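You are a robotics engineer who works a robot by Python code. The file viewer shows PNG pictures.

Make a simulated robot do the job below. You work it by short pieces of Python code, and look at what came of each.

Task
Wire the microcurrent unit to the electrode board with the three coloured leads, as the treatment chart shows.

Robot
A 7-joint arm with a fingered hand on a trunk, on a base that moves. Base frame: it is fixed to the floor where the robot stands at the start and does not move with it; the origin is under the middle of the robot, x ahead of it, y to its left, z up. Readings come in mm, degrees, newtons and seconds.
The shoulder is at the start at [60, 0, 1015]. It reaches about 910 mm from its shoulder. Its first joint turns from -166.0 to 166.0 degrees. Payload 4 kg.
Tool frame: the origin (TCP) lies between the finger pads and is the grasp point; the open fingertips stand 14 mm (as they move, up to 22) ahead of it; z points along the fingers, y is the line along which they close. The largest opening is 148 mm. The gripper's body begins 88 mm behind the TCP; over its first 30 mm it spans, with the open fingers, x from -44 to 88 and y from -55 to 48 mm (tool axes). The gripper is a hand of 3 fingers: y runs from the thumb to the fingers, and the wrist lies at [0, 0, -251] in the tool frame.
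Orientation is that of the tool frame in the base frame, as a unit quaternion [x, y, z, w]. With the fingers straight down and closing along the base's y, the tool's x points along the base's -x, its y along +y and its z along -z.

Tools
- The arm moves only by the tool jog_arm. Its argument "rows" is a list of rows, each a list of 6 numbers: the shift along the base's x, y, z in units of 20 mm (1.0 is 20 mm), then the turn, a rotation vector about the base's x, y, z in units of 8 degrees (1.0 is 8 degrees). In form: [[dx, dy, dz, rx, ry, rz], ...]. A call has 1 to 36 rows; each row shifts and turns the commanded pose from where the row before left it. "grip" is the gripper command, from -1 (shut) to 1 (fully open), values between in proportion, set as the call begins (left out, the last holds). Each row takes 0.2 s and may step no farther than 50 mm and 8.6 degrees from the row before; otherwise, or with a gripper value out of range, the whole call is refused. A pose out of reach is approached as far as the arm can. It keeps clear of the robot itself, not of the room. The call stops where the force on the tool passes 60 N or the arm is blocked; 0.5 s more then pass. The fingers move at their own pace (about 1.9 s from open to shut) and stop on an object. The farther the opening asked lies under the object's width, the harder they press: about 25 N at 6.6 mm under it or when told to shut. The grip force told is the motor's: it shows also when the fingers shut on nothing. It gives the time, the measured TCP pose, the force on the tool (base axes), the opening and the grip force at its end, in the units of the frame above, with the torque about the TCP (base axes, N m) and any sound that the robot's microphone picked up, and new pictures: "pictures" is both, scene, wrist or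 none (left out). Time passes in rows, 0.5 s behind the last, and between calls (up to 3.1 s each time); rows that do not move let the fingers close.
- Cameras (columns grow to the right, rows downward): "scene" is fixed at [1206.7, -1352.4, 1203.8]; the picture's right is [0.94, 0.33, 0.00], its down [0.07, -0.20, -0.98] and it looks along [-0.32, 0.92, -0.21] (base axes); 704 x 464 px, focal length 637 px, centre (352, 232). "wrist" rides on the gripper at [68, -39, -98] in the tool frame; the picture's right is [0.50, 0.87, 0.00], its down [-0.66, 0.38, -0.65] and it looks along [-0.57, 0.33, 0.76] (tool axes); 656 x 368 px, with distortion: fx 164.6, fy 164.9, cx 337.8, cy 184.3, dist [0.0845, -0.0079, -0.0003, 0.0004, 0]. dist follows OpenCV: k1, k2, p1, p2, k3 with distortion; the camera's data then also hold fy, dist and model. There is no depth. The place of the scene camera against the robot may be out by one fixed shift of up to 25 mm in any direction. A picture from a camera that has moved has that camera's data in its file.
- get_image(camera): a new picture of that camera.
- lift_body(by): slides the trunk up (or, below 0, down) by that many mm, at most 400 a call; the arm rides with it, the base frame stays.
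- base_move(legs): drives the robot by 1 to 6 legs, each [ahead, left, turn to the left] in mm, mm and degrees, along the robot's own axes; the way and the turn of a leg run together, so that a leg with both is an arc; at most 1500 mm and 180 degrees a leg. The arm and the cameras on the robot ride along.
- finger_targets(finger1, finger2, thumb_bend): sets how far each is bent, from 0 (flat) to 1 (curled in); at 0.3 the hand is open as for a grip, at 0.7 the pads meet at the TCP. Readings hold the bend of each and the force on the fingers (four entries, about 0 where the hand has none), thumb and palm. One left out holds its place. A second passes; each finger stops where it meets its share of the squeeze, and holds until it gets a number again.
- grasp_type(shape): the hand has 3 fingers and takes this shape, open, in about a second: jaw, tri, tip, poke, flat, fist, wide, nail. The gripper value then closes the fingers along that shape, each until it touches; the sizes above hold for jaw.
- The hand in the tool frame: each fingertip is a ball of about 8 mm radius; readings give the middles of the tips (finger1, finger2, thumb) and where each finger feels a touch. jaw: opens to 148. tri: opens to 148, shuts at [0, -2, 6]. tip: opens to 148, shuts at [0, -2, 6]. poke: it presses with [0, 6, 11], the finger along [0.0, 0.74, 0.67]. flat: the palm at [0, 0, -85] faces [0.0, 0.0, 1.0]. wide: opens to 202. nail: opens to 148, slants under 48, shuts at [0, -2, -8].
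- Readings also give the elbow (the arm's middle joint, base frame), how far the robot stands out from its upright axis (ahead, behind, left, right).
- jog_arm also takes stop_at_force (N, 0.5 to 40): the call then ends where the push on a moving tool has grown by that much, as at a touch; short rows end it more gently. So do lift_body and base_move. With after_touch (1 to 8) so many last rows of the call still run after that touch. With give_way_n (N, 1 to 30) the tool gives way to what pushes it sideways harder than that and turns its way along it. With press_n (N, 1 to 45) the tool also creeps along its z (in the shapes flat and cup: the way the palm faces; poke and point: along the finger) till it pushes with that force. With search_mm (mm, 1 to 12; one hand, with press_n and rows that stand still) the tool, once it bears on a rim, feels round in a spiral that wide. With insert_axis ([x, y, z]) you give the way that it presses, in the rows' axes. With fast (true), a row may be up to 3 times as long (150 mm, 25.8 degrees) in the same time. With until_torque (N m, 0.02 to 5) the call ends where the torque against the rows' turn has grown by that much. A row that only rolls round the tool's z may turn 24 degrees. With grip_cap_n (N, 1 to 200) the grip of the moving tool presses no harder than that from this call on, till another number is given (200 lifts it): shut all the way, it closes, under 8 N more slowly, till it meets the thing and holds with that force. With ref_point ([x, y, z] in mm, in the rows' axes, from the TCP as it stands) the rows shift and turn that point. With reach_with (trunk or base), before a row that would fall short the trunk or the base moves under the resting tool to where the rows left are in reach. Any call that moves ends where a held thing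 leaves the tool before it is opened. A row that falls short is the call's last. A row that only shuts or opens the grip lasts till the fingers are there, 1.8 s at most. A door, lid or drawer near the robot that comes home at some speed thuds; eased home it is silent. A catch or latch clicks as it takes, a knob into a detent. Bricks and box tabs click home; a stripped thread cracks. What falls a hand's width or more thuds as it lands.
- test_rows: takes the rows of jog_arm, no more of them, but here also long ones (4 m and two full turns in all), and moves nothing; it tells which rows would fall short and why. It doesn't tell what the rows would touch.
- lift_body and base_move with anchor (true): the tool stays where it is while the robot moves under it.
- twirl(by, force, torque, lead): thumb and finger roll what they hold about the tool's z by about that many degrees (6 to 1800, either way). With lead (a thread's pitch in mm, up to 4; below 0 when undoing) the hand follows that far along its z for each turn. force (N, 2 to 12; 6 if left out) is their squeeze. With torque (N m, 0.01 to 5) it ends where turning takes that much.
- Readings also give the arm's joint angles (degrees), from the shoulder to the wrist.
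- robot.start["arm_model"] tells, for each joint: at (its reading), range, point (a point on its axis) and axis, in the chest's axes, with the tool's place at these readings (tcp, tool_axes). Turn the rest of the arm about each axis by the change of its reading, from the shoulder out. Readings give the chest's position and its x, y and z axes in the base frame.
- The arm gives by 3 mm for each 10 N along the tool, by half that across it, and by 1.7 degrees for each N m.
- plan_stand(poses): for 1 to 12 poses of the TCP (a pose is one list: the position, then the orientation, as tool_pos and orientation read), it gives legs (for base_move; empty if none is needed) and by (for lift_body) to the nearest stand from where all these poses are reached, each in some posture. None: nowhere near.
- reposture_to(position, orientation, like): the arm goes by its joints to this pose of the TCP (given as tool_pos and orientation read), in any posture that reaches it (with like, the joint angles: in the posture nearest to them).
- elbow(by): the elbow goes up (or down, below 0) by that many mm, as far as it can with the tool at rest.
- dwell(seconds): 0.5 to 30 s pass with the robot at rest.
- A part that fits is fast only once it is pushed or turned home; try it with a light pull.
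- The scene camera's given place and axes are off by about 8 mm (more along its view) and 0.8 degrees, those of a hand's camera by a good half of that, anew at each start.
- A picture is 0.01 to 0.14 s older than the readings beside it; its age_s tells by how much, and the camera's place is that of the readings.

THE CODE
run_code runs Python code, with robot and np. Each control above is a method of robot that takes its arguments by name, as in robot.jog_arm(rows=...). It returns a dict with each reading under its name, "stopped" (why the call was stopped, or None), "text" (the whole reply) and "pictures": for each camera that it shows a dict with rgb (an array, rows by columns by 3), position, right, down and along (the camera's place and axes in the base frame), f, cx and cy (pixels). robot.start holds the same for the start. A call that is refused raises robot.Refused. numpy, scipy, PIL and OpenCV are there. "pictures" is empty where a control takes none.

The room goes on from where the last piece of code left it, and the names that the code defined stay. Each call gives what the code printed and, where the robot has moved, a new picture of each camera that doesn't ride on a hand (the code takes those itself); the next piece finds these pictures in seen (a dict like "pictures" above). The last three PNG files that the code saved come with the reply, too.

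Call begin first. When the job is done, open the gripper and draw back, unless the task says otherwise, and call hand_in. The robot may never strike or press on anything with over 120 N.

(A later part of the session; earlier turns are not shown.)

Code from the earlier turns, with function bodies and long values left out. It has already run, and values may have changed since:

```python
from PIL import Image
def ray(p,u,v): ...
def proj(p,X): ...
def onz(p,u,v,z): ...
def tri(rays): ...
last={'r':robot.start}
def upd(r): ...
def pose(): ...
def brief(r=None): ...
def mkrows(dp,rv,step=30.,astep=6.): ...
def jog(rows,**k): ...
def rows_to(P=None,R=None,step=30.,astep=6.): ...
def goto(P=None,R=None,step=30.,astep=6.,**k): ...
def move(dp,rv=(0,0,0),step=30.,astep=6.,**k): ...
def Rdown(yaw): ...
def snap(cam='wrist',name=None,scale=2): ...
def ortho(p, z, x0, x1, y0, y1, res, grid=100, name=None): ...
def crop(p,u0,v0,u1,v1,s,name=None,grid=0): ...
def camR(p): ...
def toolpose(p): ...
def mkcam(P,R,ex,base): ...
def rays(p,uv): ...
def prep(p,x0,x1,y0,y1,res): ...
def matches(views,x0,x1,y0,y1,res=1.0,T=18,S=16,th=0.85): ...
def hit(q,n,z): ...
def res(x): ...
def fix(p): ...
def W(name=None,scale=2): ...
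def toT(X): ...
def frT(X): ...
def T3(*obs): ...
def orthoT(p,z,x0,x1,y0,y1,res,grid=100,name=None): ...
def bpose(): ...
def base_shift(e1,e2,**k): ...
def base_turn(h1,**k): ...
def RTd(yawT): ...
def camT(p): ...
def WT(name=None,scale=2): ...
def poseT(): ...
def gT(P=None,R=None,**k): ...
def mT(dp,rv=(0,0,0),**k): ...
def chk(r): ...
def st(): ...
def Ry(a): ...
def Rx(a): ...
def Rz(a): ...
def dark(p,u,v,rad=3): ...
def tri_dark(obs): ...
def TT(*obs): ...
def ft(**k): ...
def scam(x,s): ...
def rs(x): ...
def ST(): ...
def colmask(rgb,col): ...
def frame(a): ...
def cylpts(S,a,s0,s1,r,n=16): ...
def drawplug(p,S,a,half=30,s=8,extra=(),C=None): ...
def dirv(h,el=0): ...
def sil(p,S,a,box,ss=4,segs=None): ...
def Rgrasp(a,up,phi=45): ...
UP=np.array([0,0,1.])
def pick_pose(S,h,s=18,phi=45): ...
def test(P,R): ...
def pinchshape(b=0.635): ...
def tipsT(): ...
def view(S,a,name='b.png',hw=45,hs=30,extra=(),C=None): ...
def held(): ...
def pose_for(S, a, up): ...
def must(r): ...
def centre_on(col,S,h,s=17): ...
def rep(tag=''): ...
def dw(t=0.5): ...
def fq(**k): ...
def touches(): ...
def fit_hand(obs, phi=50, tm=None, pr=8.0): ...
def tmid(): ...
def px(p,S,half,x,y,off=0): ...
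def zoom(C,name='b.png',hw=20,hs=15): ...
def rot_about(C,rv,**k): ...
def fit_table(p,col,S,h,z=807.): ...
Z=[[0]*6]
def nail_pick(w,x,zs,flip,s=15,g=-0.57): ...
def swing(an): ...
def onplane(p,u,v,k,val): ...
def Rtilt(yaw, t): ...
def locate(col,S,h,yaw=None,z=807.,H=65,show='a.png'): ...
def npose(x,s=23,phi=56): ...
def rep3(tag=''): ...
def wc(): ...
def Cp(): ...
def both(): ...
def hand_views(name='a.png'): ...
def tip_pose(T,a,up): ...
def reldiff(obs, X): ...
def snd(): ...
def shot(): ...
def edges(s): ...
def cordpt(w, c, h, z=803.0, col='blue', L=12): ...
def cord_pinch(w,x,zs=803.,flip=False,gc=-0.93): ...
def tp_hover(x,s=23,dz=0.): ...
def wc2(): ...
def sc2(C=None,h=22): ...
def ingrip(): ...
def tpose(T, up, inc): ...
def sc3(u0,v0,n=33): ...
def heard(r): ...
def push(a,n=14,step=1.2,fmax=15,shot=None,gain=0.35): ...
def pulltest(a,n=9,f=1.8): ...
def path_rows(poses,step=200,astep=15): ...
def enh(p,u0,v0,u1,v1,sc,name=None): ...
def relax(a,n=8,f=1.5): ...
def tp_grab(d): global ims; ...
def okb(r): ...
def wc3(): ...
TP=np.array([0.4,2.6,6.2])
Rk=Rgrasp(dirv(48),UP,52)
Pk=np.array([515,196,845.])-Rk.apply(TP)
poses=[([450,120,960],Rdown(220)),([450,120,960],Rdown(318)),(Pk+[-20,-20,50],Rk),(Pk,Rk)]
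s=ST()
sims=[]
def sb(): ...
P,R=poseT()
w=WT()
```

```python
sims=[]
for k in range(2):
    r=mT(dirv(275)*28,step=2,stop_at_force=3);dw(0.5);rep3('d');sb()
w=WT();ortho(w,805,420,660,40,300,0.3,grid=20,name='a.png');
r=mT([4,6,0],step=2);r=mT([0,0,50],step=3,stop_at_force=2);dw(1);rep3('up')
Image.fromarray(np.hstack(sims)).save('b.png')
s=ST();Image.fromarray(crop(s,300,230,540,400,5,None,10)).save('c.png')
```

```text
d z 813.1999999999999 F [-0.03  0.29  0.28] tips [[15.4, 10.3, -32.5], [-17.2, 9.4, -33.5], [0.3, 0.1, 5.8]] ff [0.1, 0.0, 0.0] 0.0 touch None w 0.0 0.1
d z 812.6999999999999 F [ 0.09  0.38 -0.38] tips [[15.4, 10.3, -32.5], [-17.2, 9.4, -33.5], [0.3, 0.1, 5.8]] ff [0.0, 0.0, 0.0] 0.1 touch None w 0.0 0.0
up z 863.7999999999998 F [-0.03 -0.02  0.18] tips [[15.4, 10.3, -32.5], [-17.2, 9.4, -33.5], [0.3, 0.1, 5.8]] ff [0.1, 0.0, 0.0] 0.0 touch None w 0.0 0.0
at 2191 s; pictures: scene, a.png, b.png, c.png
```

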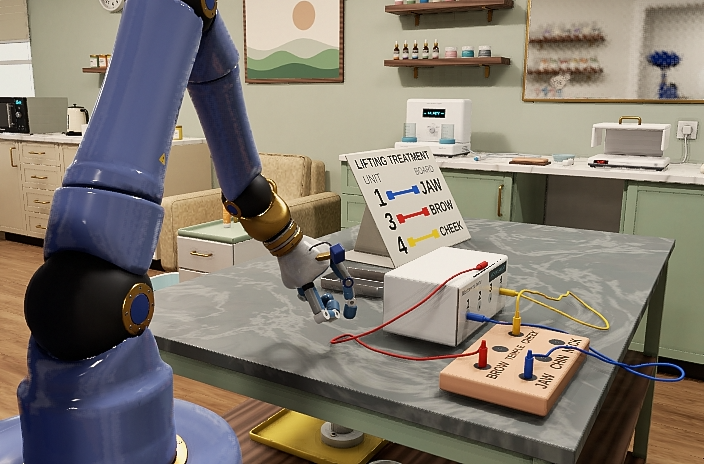

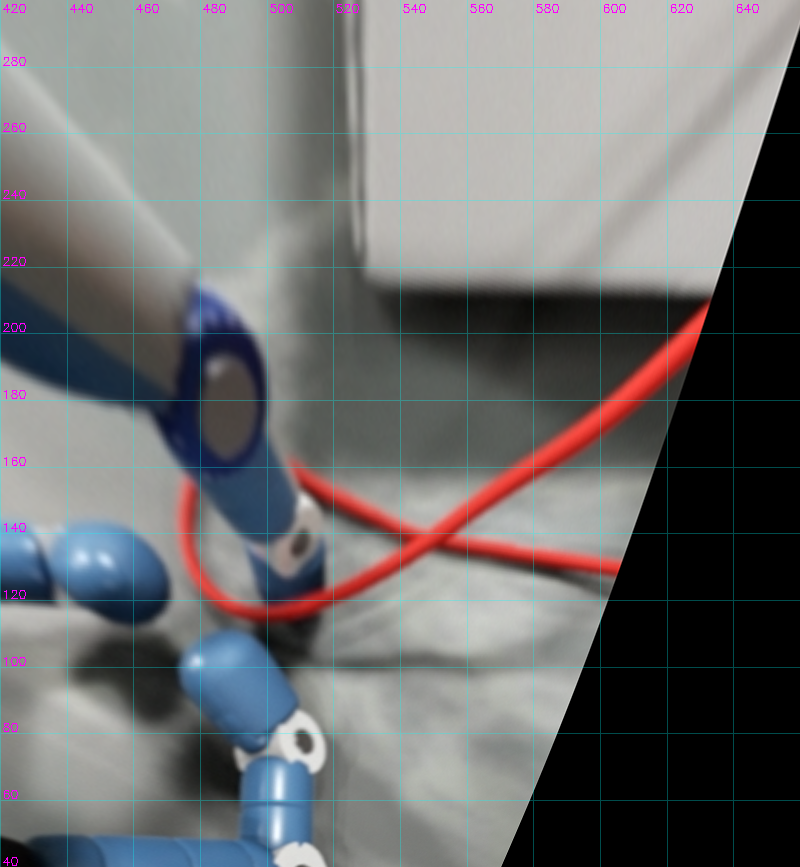

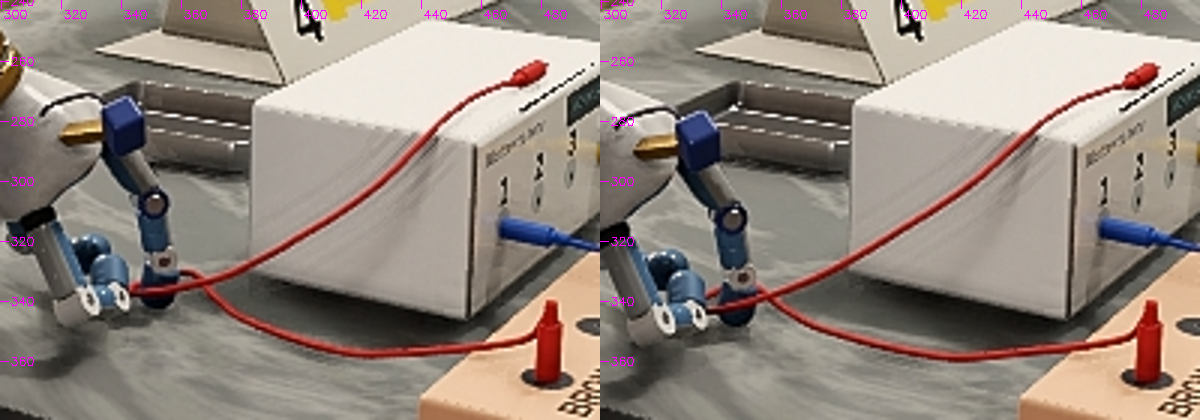

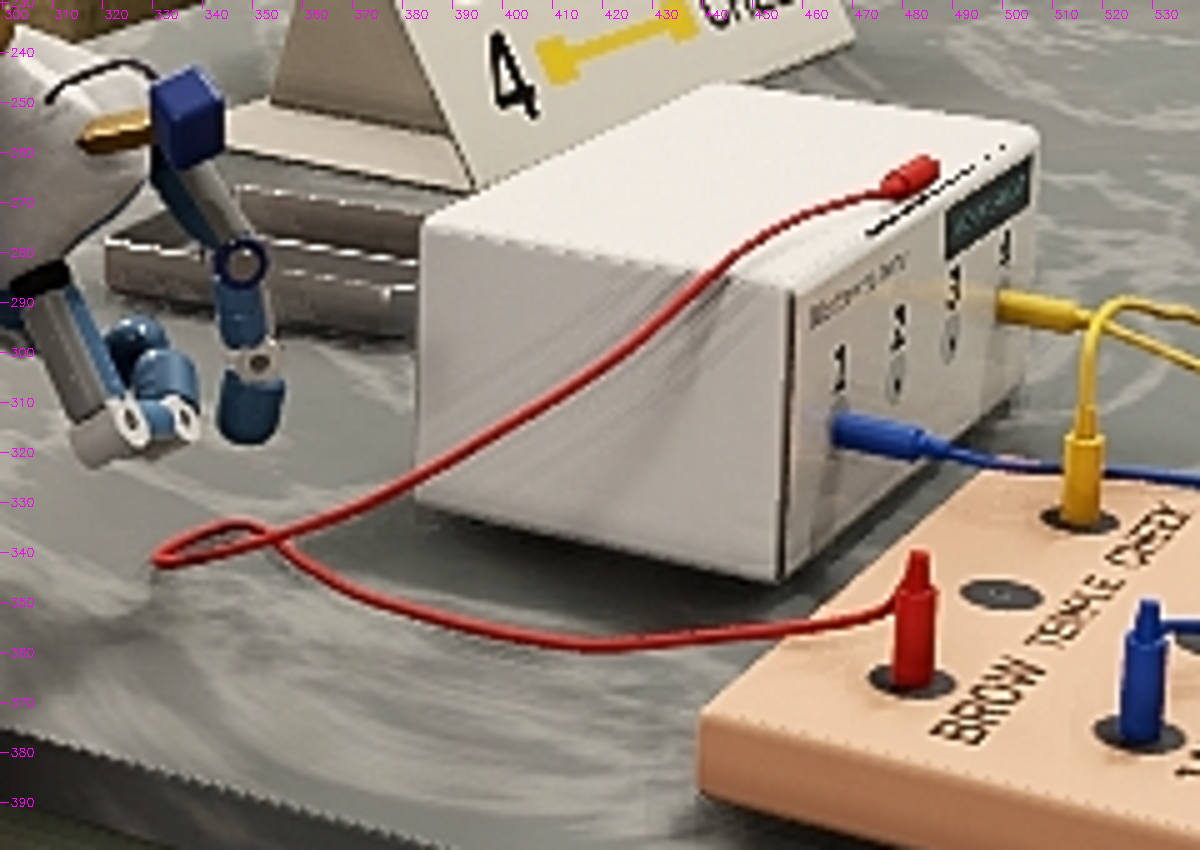

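```python
must(gT([470,100,1000],Rk,step=15))
for h in (318,220,130): must(gT([470,100,1010],Rdown(h),step=15,astep=7))
upd(robot.grasp_type(shape='nail'));jog(Z*10,grip=-0.57,grip_cap_n=5)
okb(base_shift(690,-372))
upd(robot.lift_body(by=130));print(last['r']['chest position'])
s=ST();print(onz(s,486,262.5,915.),onz(s,477,267,915.))
must(gT([640,290,1000],Rdown(130),step=15));dw();st()
w=WT();ortho(w,915,560,760,220,420,0.25,grid=20,name='a.png');
```

```text
base (array([ 691.76, -371.75]), np.float64(90.1001284974893)) None [584.0, 339.0, 319.0, 287.0]
[964.1, -936.2, 1141.0]
[658.74 358.58 915.  ] [655.92 320.12 915.  ]
P [641.03 291.6  998.4 ] z [ 0. -0. -1.] F [-0.33  0.24 -0.39] w 32.6 gf 0.0 J [-10.0, 52.3, -11.2, 56.9, 9.3, 71.6, 50.1]
at 2213 s; pictures: scene, a.png
```

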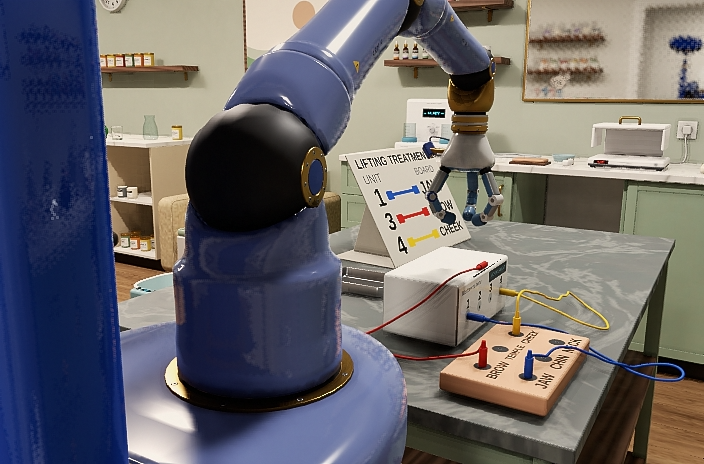

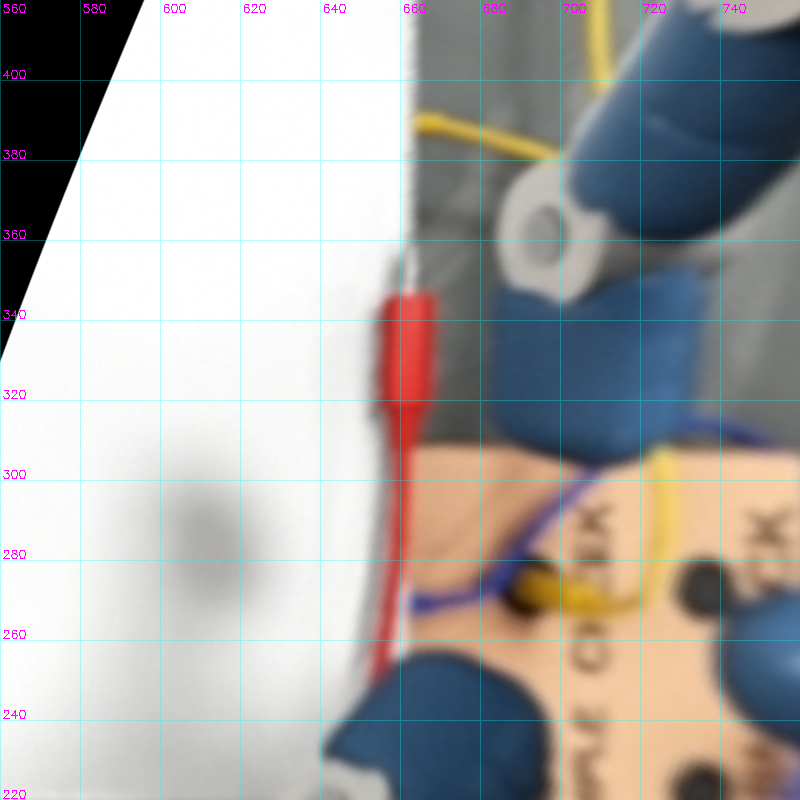

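```python
x=fit_table(w,'red',(662,346),88,915.);print(x)
must(gT(np.array([x[0]-6,x[1],958.])-dirv(x[2])*14,Rdown(x[2]),step=10,astep=6));dw();st()
w=WT();x2=fit_table(w,'red',x[:2],x[2],915.);print(x2)
view([x2[0],x2[1],915],dirv(x2[2]),'b.png',45,20);
```

```text
[662.5  345.31  88.02]
P [654.33 332.45 959.5 ] z [ 0.  0. -1.] F [-0.06  0.02  0.06] w 32.6 gf 0.1 J [-8.8, 66.1, -17.8, 38.0, 16.6, 77.5, 89.8]
[662.68 343.87  87.2 ]
at 2216 s; pictures: scene, b.png
```

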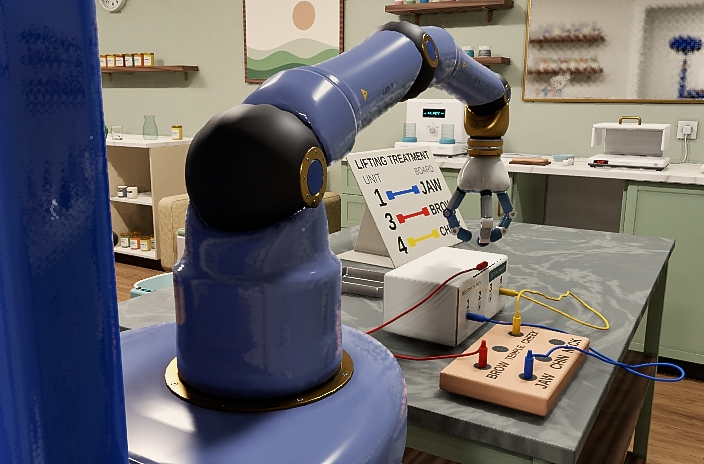

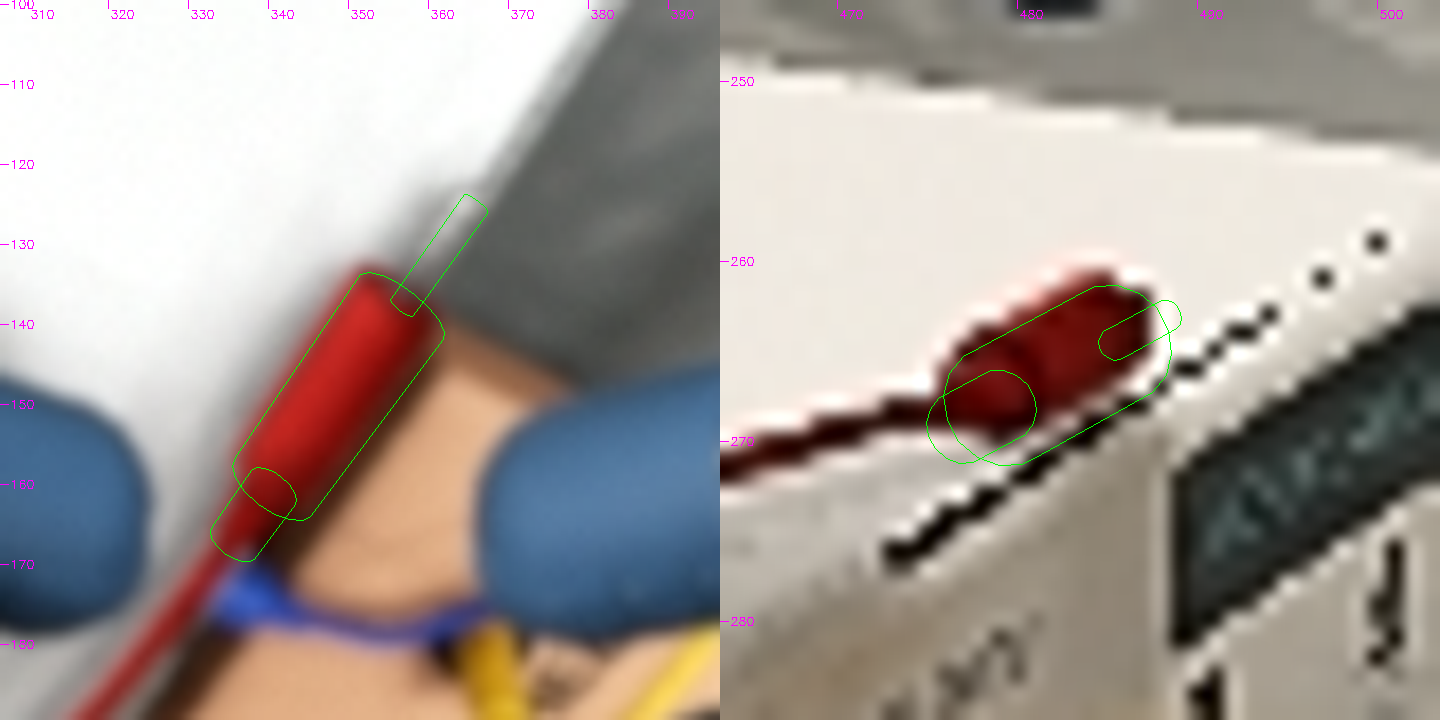

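```python
xx=np.array([660.0,345.0,87.5])
nail_pick(w,xx,911.,False,s=14)
ims=[];wc3()
must(mT([0,0,8],step=4));dw(0.5);rep3('lift');wc3()
must(mT([-10,0,16],step=4));dw(0.5);rep3('lift');wc3()
Image.fromarray(np.hstack(ims)).save('a.png')
```

```text
hover P [664.64 329.64 924.9 ] F [ 0.03  0.51 -0.02] tips [[21.3, 11.9, -7.9], [-21.5, 11.7, -8.6]] tipz [932.79 933.54] ff [0.0, 0.1, 0.0] []
   ! stopped in row 12: the force on the tool changed by as much as was asked; the commanded pose now lies on the row's line, as far along as the tool got
touch P [665.39 329.49 909.5 ] F [-0.39 -0.08  1.1 ] tips [[21.3, 11.9, -7.9], [-21.5, 11.7, -8.6]] tipz [917.4 918.1] ff [0.0, 0.1, 0.0] ['touch: [-, -, [-0.3, -23.6, -0.1]]']
press P [664.85 329.58 909.3 ] F [-0.1  -0.21  2.1 ] tips [[21.3, 11.9, -7.9], [-21.5, 11.7, -8.6]] tipz [917.21 917.86] ff [0.0, 0.0, 0.0] ['touch: [-, -, [0.1, -22.8, -1.0]]']
shut P [666.01 329.42 908.4 ] F [ 0.86 -0.34  2.44] tips [[9.9, 7.3, -9.9], [-11.7, 9.0, -9.1]] tipz [918.33 917.46] ff [2.2, 3.7, 0.1] ['touch: [[8.4, 0.4, -7.8], [-8.7, 1.7, -3.5], [0.2, -13.1, -6.4]]']
[[9.9, 7.3, -9.9], [-11.7, 9.0, -9.1], [-0.7, -16.2, -9.1]] 15.3
lift z 914.9999999999999 F [ 0.45 -0.28 -0.11] tips [[10.7, 5.3, -9.0], [-12.1, 7.3, -8.6], [-0.1, -16.5, -9.1]] ff [1.7, 2.2, 0.0] 4.1 touch [[10.6, -0.3, -8.0], [-8.4, 2.1, -8.0], [1.0, -11.0, -7.0]] w 14.9 3.5
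lift z 931.7999999999998 F [-0.11 -0.32  0.36] tips [[10.7, 5.3, -9.0], [-12.1, 7.3, -8.6], [-0.1, -16.5, -9.1]] ff [1.7, 2.2, 0.0] 4.0 touch [[9.8, -0.2, -7.3], [-9.0, 1.6, -6.7], [0.9, -10.3, -8.5]] w 14.9 3.7
at 2227 s; pictures: scene, a.png
```

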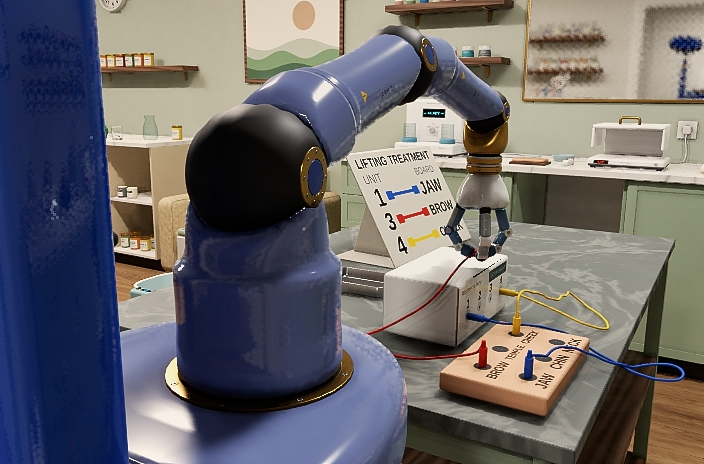

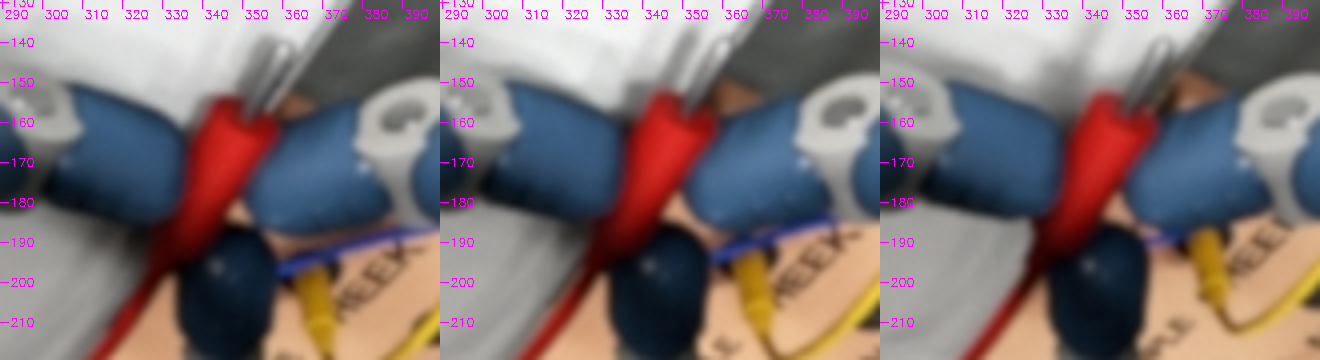

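```python
ims=[];sims=[]
for P,h in (([740,260,945],55),([820,240,945],40)):
    r=gT(P,Rdown(h),step=5,astep=2.5,stop_at_force=2);dw(0.5);rep3();wc3()
    s=ST();sims.append(crop(s,350,210,630,400,3,None,20))
    if last['r']['grip_width']<9 or r['stopped']: print('halt');break
st()
Image.fromarray(np.hstack(ims)).save('a.png')
Image.fromarray(np.vstack(sims)).save('b.png')
w=WT();Image.fromarray(w['rgb']).resize((1312,736)).save('w.png')
```

```text
z 944.5999999999999 F [-0.13 -0.05 -0.29] tips [[10.7, 5.3, -9.0], [-12.1, 7.3, -8.6], [-0.1, -16.5, -9.1]] ff [1.7, 2.1, 0.0] 3.9 touch [[10.1, -0.2, -8.8], [-9.0, 2.2, -7.9], [1.7, -10.8, -7.1]] w 14.9 3.6
 z 945.4999999999999 F [ 0.14  0.02 -0.14] tips [[10.7, 5.3, -9.0], [-12.1, 7.3, -8.6], [-0.1, -16.5, -9.1]] ff [1.7, 2.0, 0.0] 3.9 touch [[9.9, 0.2, -8.2], [-8.5, 1.7, -8.4], [0.9, -10.7, -8.1]] w 14.9 3.7
P [822.49 239.18 945.5 ] z [-0.  0. -1.] F [ 0.14  0.02 -0.14] w 14.9 gf 3.7 J [-2.8, 50.9, -27.7, 75.3, 24.8, 59.7, 111.6]
   > touch: [[9.9, 0.2, -8.2], [-8.5, 1.7, -8.4], [0.9, -10.7, -8.1]]
at 2237 s; pictures: scene, a.png, b.png, w.png
```

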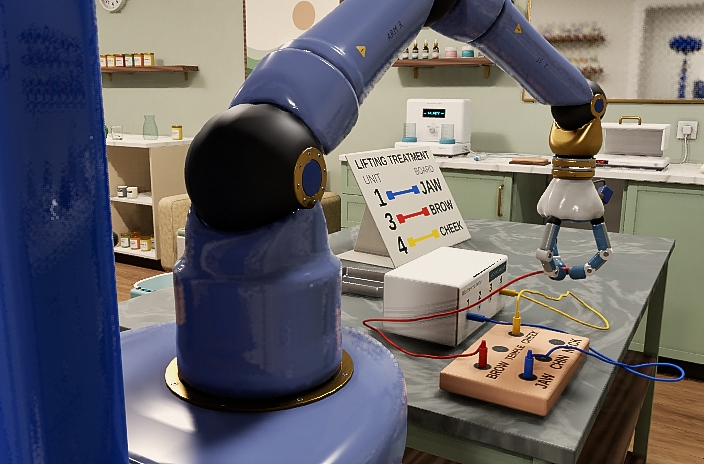

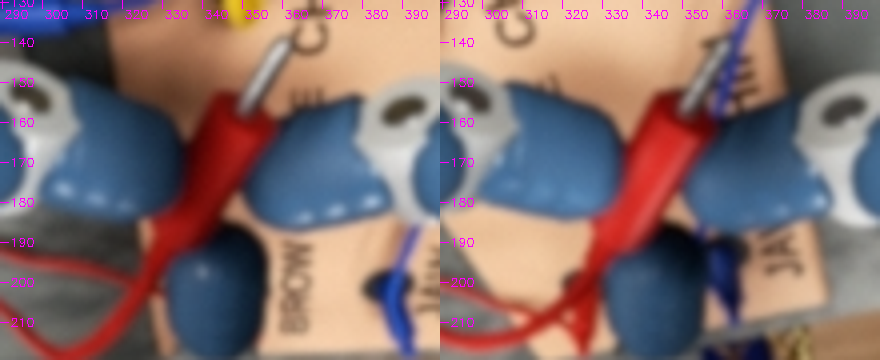

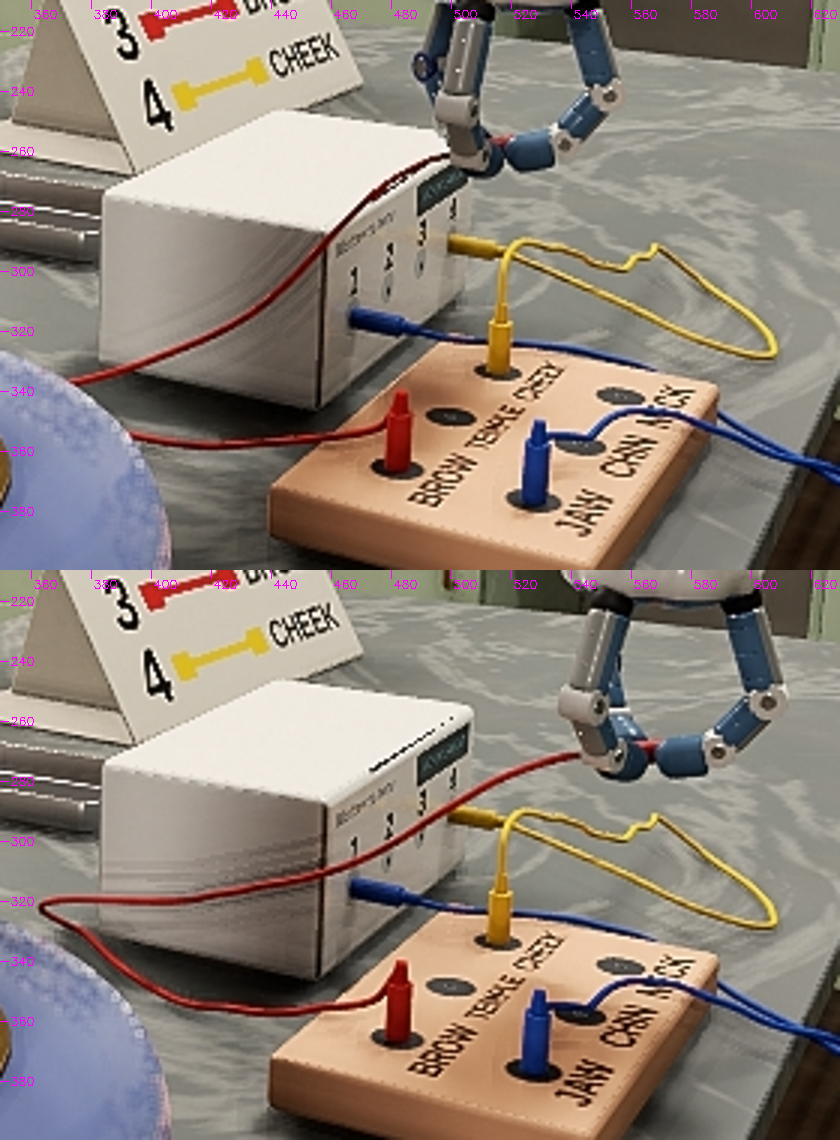

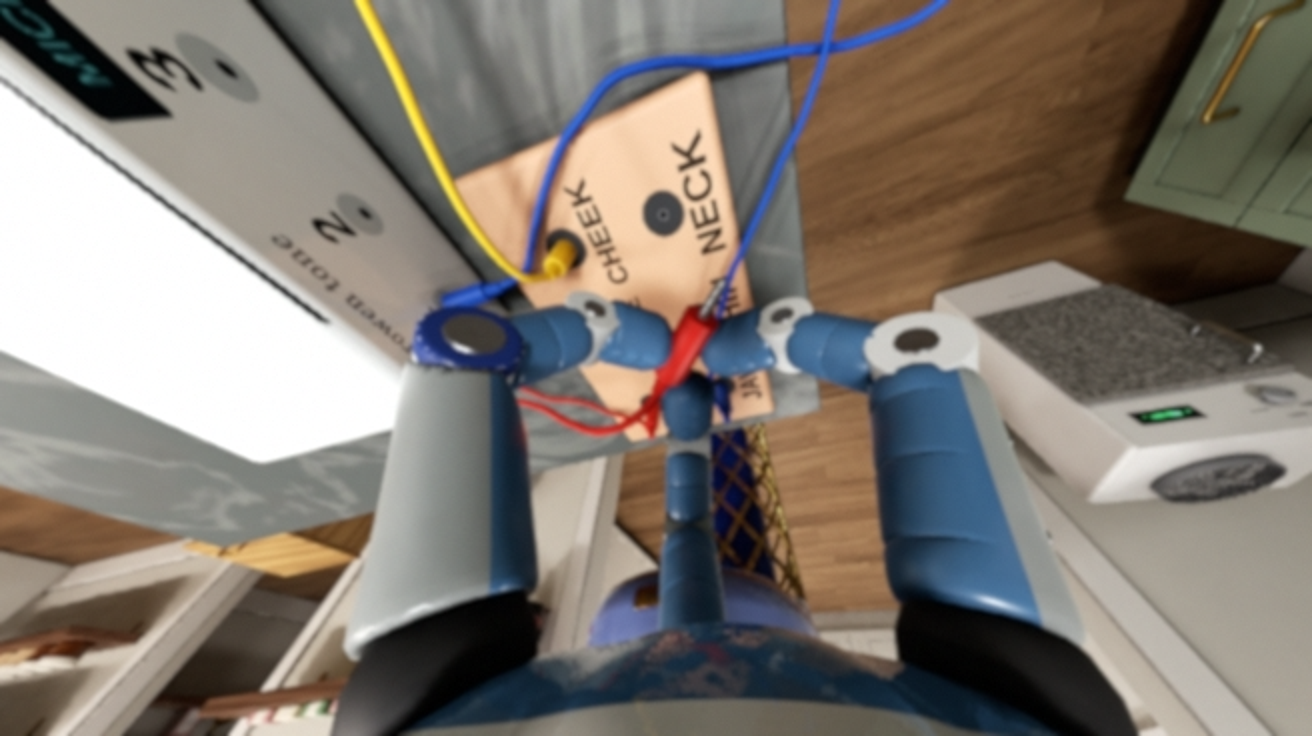

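```python
ims=[];sims=[]
for P,h in (([775,315,935],95),([715,328,935],135),([630,325,928],155)):
    r=gT(P,Rdown(h),step=5,astep=3,stop_at_force=2);dw(0.5);rep3();wc3()
    s=ST();sims.append(crop(s,350,220,590,380,3,None,20))
    if last['r']['grip_width']<9 or r['stopped']: print('halt');break
st()
Image.fromarray(np.hstack(ims)).save('a.png')
Image.fromarray(np.hstack(sims[-2:])).save('b.png')
w=WT();Image.fromarray(w['rgb']).resize((1312,736)).save('w.png')
```

```text
z 933.6999999999999 F [ 0.14 -0.14 -0.22] tips [[10.7, 5.3, -9.0], [-12.1, 7.3, -8.6], [-0.1, -16.5, -9.1]] ff [1.8, 2.0, 0.0] 3.9 touch [[10.3, -0.1, -7.8], [-8.3, 1.9, -7.6], [1.6, -10.7, -7.9]] w 14.9 3.6
 z 934.7999999999998 F [-0.48 -0.56 -0.06] tips [[10.7, 5.3, -9.0], [-12.2, 6.9, -8.1], [-0.1, -16.5, -9.1]] ff [1.7, 1.9, 0.0] 3.6 touch [[9.6, -0.5, -7.5], [-10.0, 0.8, -7.2], [1.6, -11.5, -7.9]] w 14.3 3.1
 z 926.9999999999999 F [0.28 0.17 0.16] tips [[10.7, 5.3, -9.0], [-12.2, 6.9, -8.1], [-0.1, -16.5, -9.1]] ff [1.7, 1.9, 0.0] 3.5 touch [[9.5, 0.3, -8.2], [-9.4, 1.4, -6.7], [1.7, -10.4, -8.4]] w 14.3 3.7
P [629.93 324.1  927.  ] z [-0.  0. -1.] F [0.28 0.17 0.16] w 14.3 gf 3.7 J [-7.3, 65.2, -5.5, 44.0, 5.4, 70.8, 28.2]
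   > touch: [[9.5, 0.3, -8.2], [-9.4, 1.4, -6.7], [1.7, -10.4, -8.4]]
at 2250 s; pictures: scene, a.png, b.png, w.png
```

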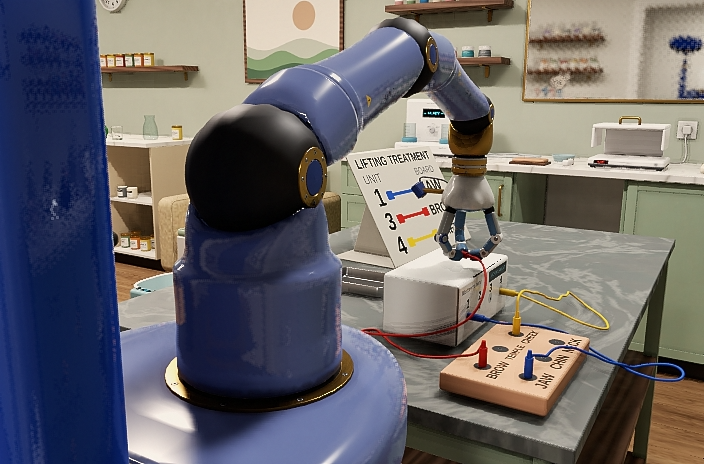

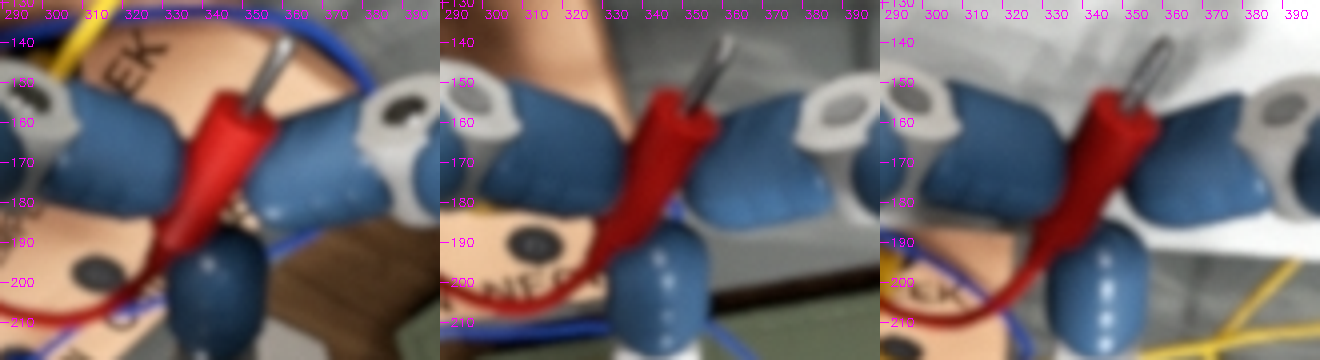

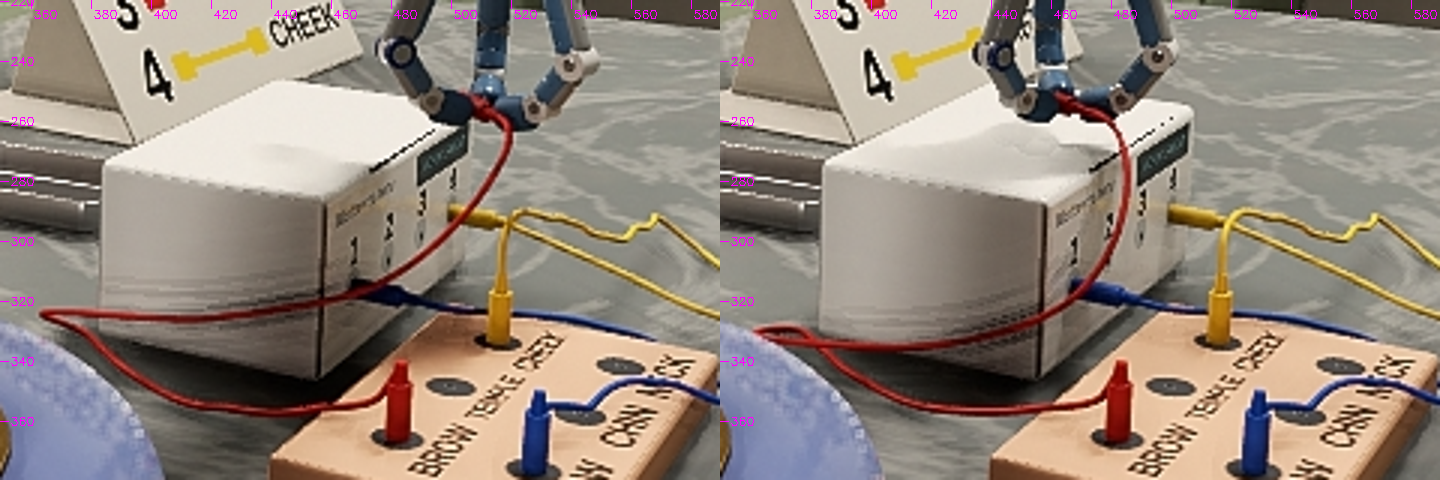

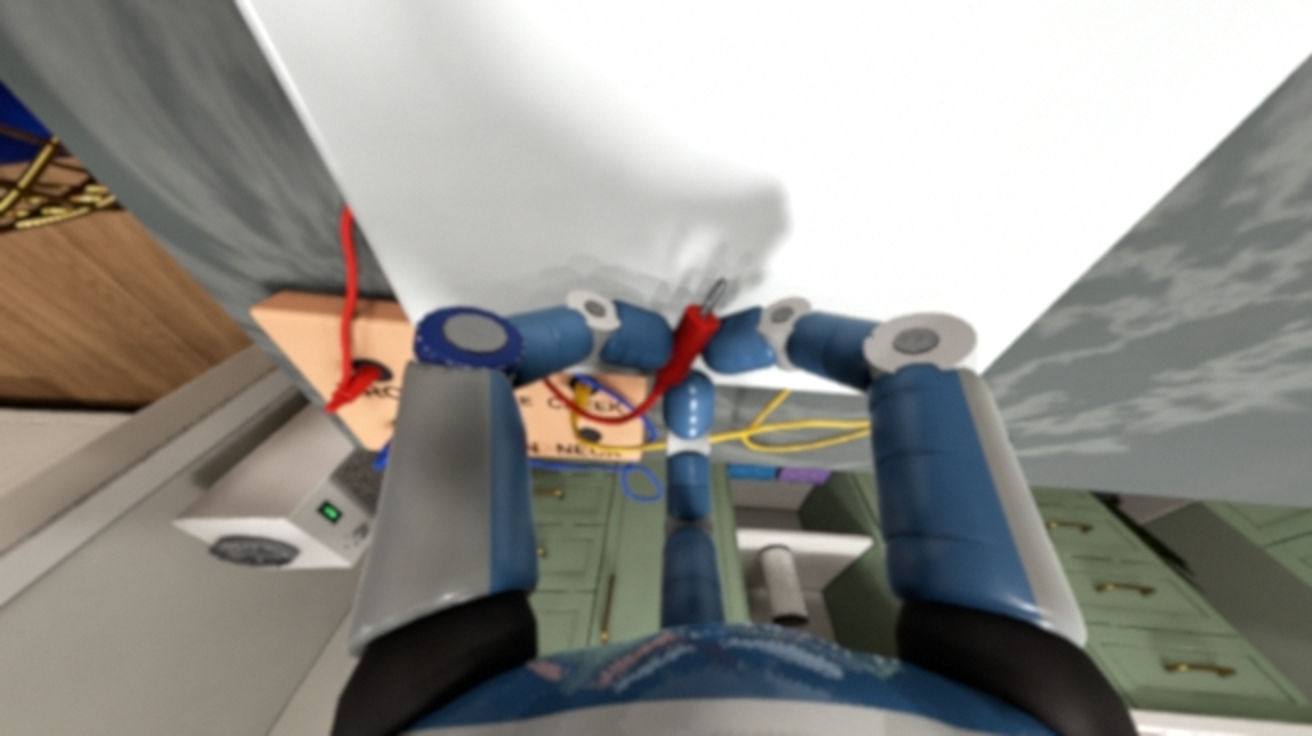

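```python
ims=[];sims=[]
must(gT([603,325,920],Rdown(150),step=4,astep=2));dw(0.5);rep3();wc3()
mT([0,0,-16],step=1,stop_at_force=1.5);dw(0.5);rep3('down')
for g in (-0.8,-0.7,-0.57):
    jog(Z*4,grip=g);dw(0.5);rep3(g);wc3()
dw(1)
Image.fromarray(np.hstack(ims[1:])).save('a.png')
s=ST();Image.fromarray(crop(s,340,210,560,380,5,None,10)).save('b.png')
```

```text
z 920.5999999999999 F [ 0.15 -0.08 -0.25] tips [[10.7, 5.3, -9.0], [-12.2, 6.9, -8.1], [-0.1, -16.5, -9.1]] ff [1.7, 2.0, 0.0] 3.5 touch [[9.8, 0.6, -8.0], [-9.0, 1.2, -7.1], [0.6, -11.4, -8.1]] w 14.3 3.8
   ! stopped in row 13: the force on the tool changed by as much as was asked; the commanded pose now lies on the row's line, as far along as the tool got
down z 909.6999999999999 F [0.19 0.16 0.05] tips [[10.7, 5.3, -9.0], [-12.6, 6.6, -9.4], [-0.1, -16.5, -9.1]] ff [1.9, 2.5, 0.1] 4.1 touch [[10.2, 0.1, -8.3], [-9.5, 1.4, -8.1], [1.2, -10.3, -8.4]] w 14.5 3.6
-0.8 z 909.7999999999998 F [0.01 0.41 0.71] tips [[10.4, 7.1, -8.9], [-12.1, 7.5, -9.6], [0.4, -16.9, -9.0]] ff [1.0, 1.2, 0.1] 2.0 touch [[10.2, 0.7, -8.3], [-8.8, 1.3, -7.9], [1.6, -11.1, -8.8]] w 15.5 0.1
-0.7 z 910.1999999999999 F [-0.04  0.03  1.22] tips [[15.6, 9.4, -7.7], [-15.7, 9.5, -8.0], [0.3, -18.6, -7.8]] ff [0.0, 1.0, 0.0] 0.3 touch [None, [-14.3, 8.4, 0.0], None] w 21.7 0.1
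-0.57 z 910.0999999999999 F [-0.55  0.16  1.06] tips [[21.3, 12.9, -7.7], [-21.1, 11.9, -8.2], [0.6, -24.6, -8.1]] ff [0.7, 0.0, 0.0] 0.2 touch [[15.5, 10.9, -0.2], None, None] w 31.9 0.0
at 2263 s; pictures: scene, a.png, b.png
```

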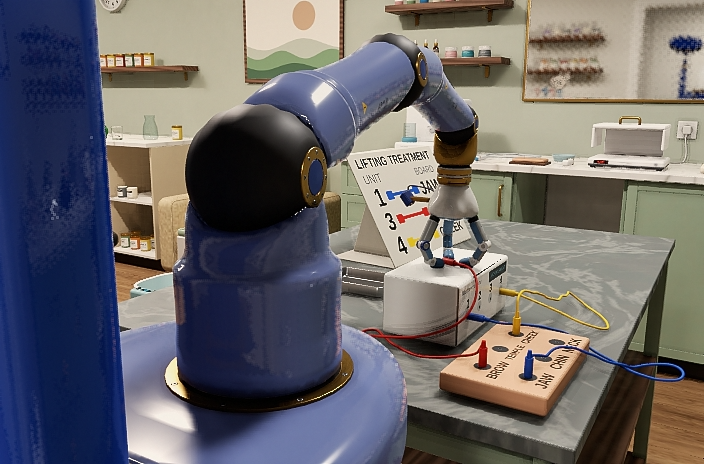

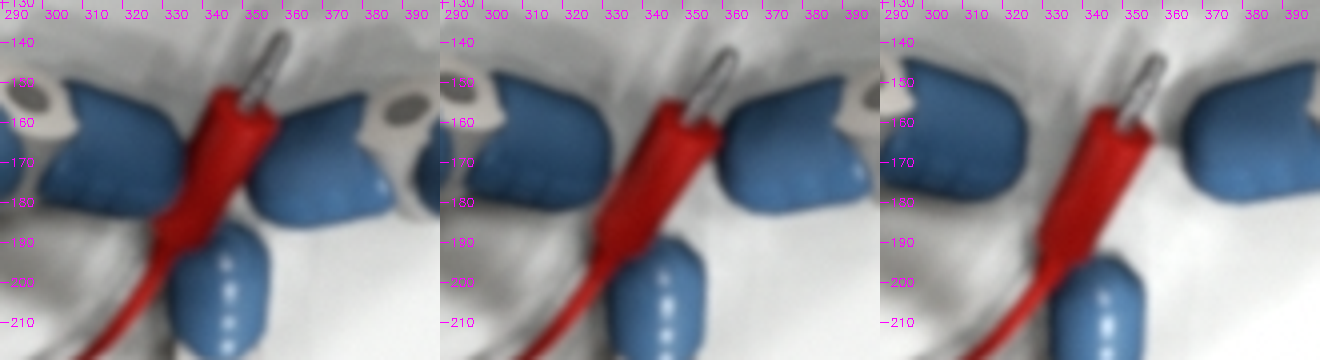

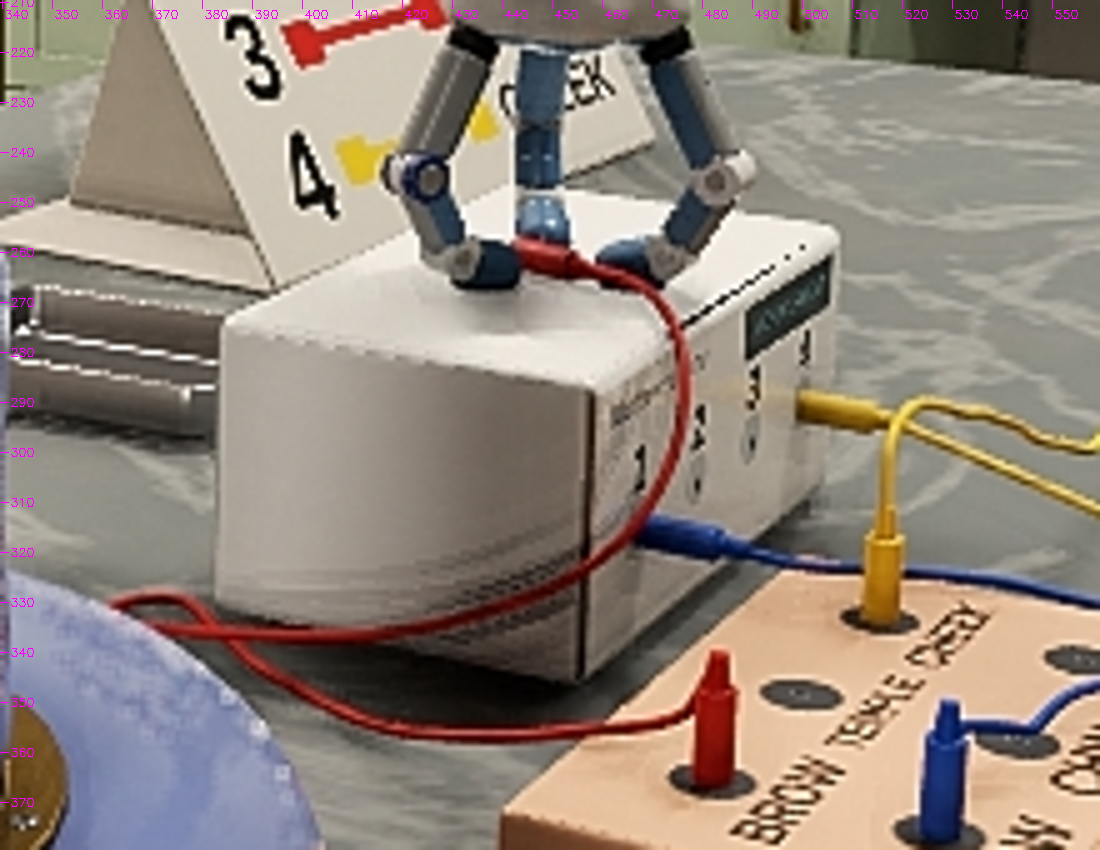

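```python
must(mT([0,0,8],step=2));must(mT([0,0,40],step=6));dw(1)
upd(robot.grasp_type(shape='wide'))
must(gT([600,318,980],Rdown(110),step=10,astep=6));dw();w=WT()
x=fit_table(w,'red',(590,333),150,916.);print(x)
view([x[0],x[1],916],dirv(x[2]),'a.png',45,20)
upd(robot.grasp_type(shape='nail'));jog(Z*10,grip=-0.68,grip_cap_n=5)
must(gT([692,90,1100],Rdown(90),step=20,astep=6));st()
okb(base_shift(850,-420));okb(base_turn(136))
for p in ((1030,-370),(1165,-248),(1245,-150)): okb(base_shift(*p))
st()
```

```text
[590.54 329.68 157.8 ]
P [ 691.62   89.19 1100.  ] z [-0. -0. -1.] F [ 0.26 -0.25 -0.1 ] w 23.6 gf 0.0 J [-19.1, 11.3, -21.8, 106.6, 4.8, 63.2, 85.7]
base (array([ 851.38, -420.02]), np.float64(90.0945221128262)) None [557.0, 353.0, 326.0, 300.0]
base (array([ 851.76, -420.35]), np.float64(135.5105023527007)) None [557.0, 319.0, 328.0, 325.0]
base (array([1031.44, -369.17]), np.float64(135.3738355374548)) None [557.0, 353.0, 318.0, 326.0]
base (array([1164.25, -247.5 ]), np.float64(135.45646794421455)) None [557.0, 352.0, 319.0, 310.0]
base (array([1247.28, -148.47]), np.float64(135.54387676478748)) None [557.0, 349.0, 318.0, 326.0]
P [ 918.6   175.16 1099.2 ] z [ 0.01 -0.01 -1.  ] F [-0.15 -0.24 -0.1 ] w 23.6 gf 0.0 J [-19.1, 11.4, -21.8, 106.5, 4.8, 63.3, 85.6]
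at 2288 s; pictures: scene, a.png
```

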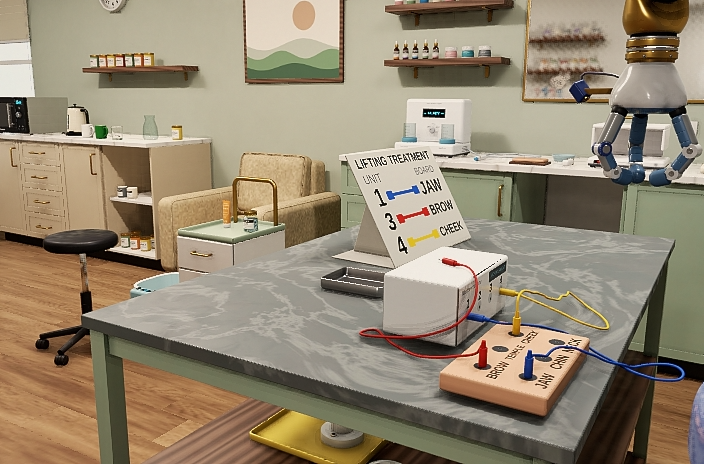

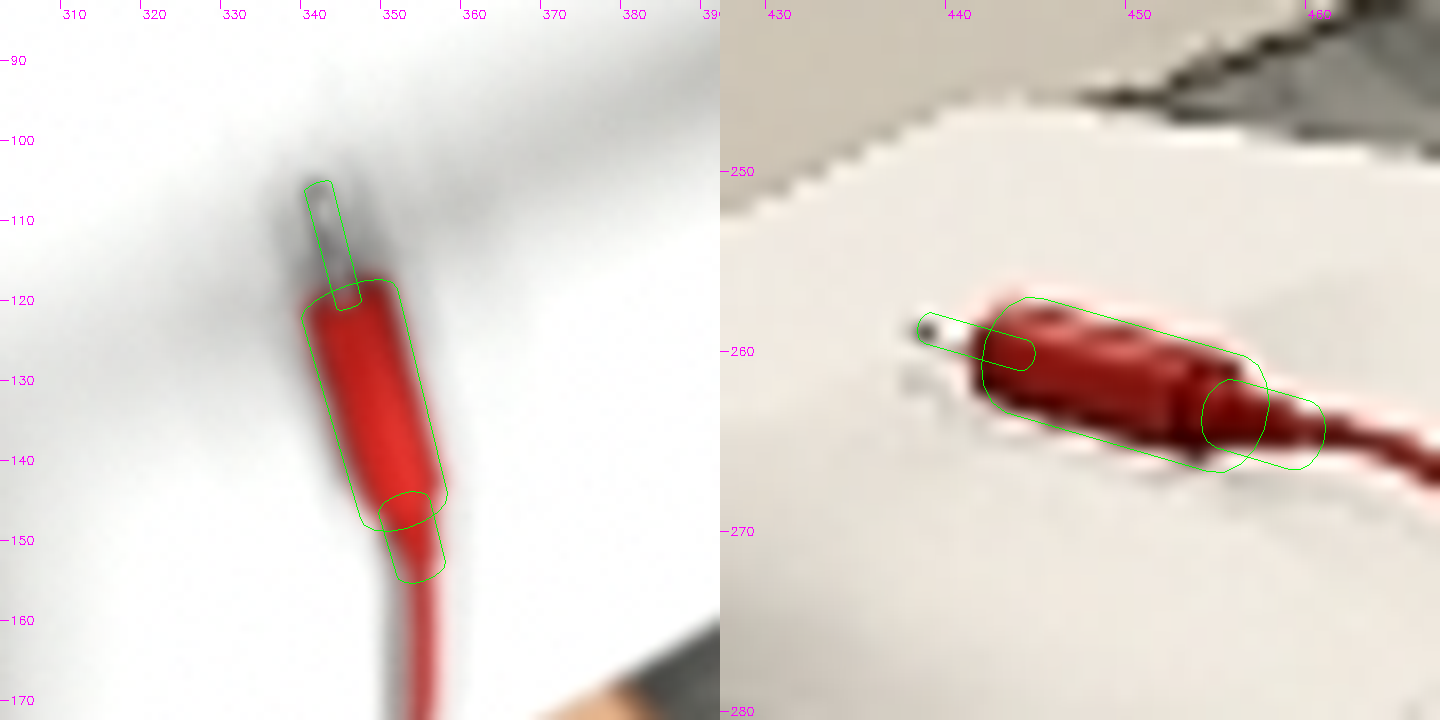

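```python
okb(upd(robot.lift_body(by=-110,anchor=True)));print(last['r']['chest position']);st()
Pp,Rp=npose(x,s=20,phi=56);Pp=Pp+[0,0,109]
Rs=Rgrasp(dirv(180,10),np.cross([0,-1,0],dirv(180,10))*-1 if np.cross([0,-1,0],dirv(180,10))[2]<0 else np.cross([0,-1,0],dirv(180,10)),44)
print(Rs.apply([0,0,1]))
pth=[([760,280,1040],Rgrasp(dirv(170),UP,80)),(Pp+[0,0,60],Rp),(Pp,Rp),(Pp+[0,0,25],Rp),([715,364,940],Rgrasp(dirv(180),UP,44)),([712,364,848],Rs),([688,364,848],Rs),([688,364,848],Rgrasp(dirv(180),UP,30))]
print(robot.test_rows(rows=path_rows(pth,astep=25))['text'])
```

```text
[1552.5, -835.3, 1034.7]
P [ 917.39  173.68 1099.9 ] z [ 0. -0. -1.] F [-0.62 -0.44  0.4 ] w 23.6 gf 0.1 J [-18.9, 7.5, -21.4, 91.7, 2.8, 81.7, 87.4]
[-0.83  0.   -0.56]
every row is in reach
fingertips at the last pose, as now bent (base frame): [[1129.0, -202.0, 843.0], [1122.0, -235.0, 843.0], [1112.0, -216.0, 868.0]]
at 2290 s; pictures: scene
```

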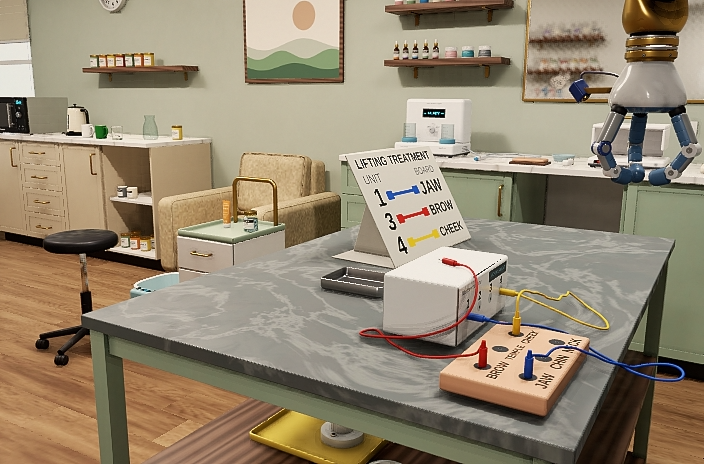

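```python
jog(Z*6,grip=-0.85)
must(gT([780,330,1020],Rgrasp(dirv(178),UP,70),step=12,astep=5))
must(gT([718,364,940],Rgrasp(dirv(180),UP,38),step=8,astep=4));st()
r=gT([715,364,870],None,step=3,stop_at_force=2);dw();st();rep3()
w=WT();Image.fromarray(w['rgb']).resize((1312,736)).save('w.png')
s=ST();Image.fromarray(crop(s,440,220,620,360,6,None,10)).save('b.png')
```

```text
P [716.35 364.86 939.7 ] z [-0.79  0.   -0.61] F [ 0.41 -0.01 -0.3 ] w 11.0 gf 0.0 J [11.5, 45.0, -4.1, 78.9, 70.4, 48.3, 74.9]
P [713.52 363.23 870.1 ] z [-0.79  0.   -0.61] F [-0.33  0.    0.01] w 11.0 gf 0.1 J [13.3, 51.7, -0.8, 79.9, 75.5, 44.2, 65.5]
 z 870.0999999999999 F [-0.33  0.    0.01] tips [[11.7, 6.7, -8.2], [-11.7, 7.0, -8.0], [0.6, -13.0, -7.9]] ff [0.0, 0.0, 0.1] 0.0 touch None w 11.0 0.1
at 2305 s; pictures: scene, w.png, b.png
```

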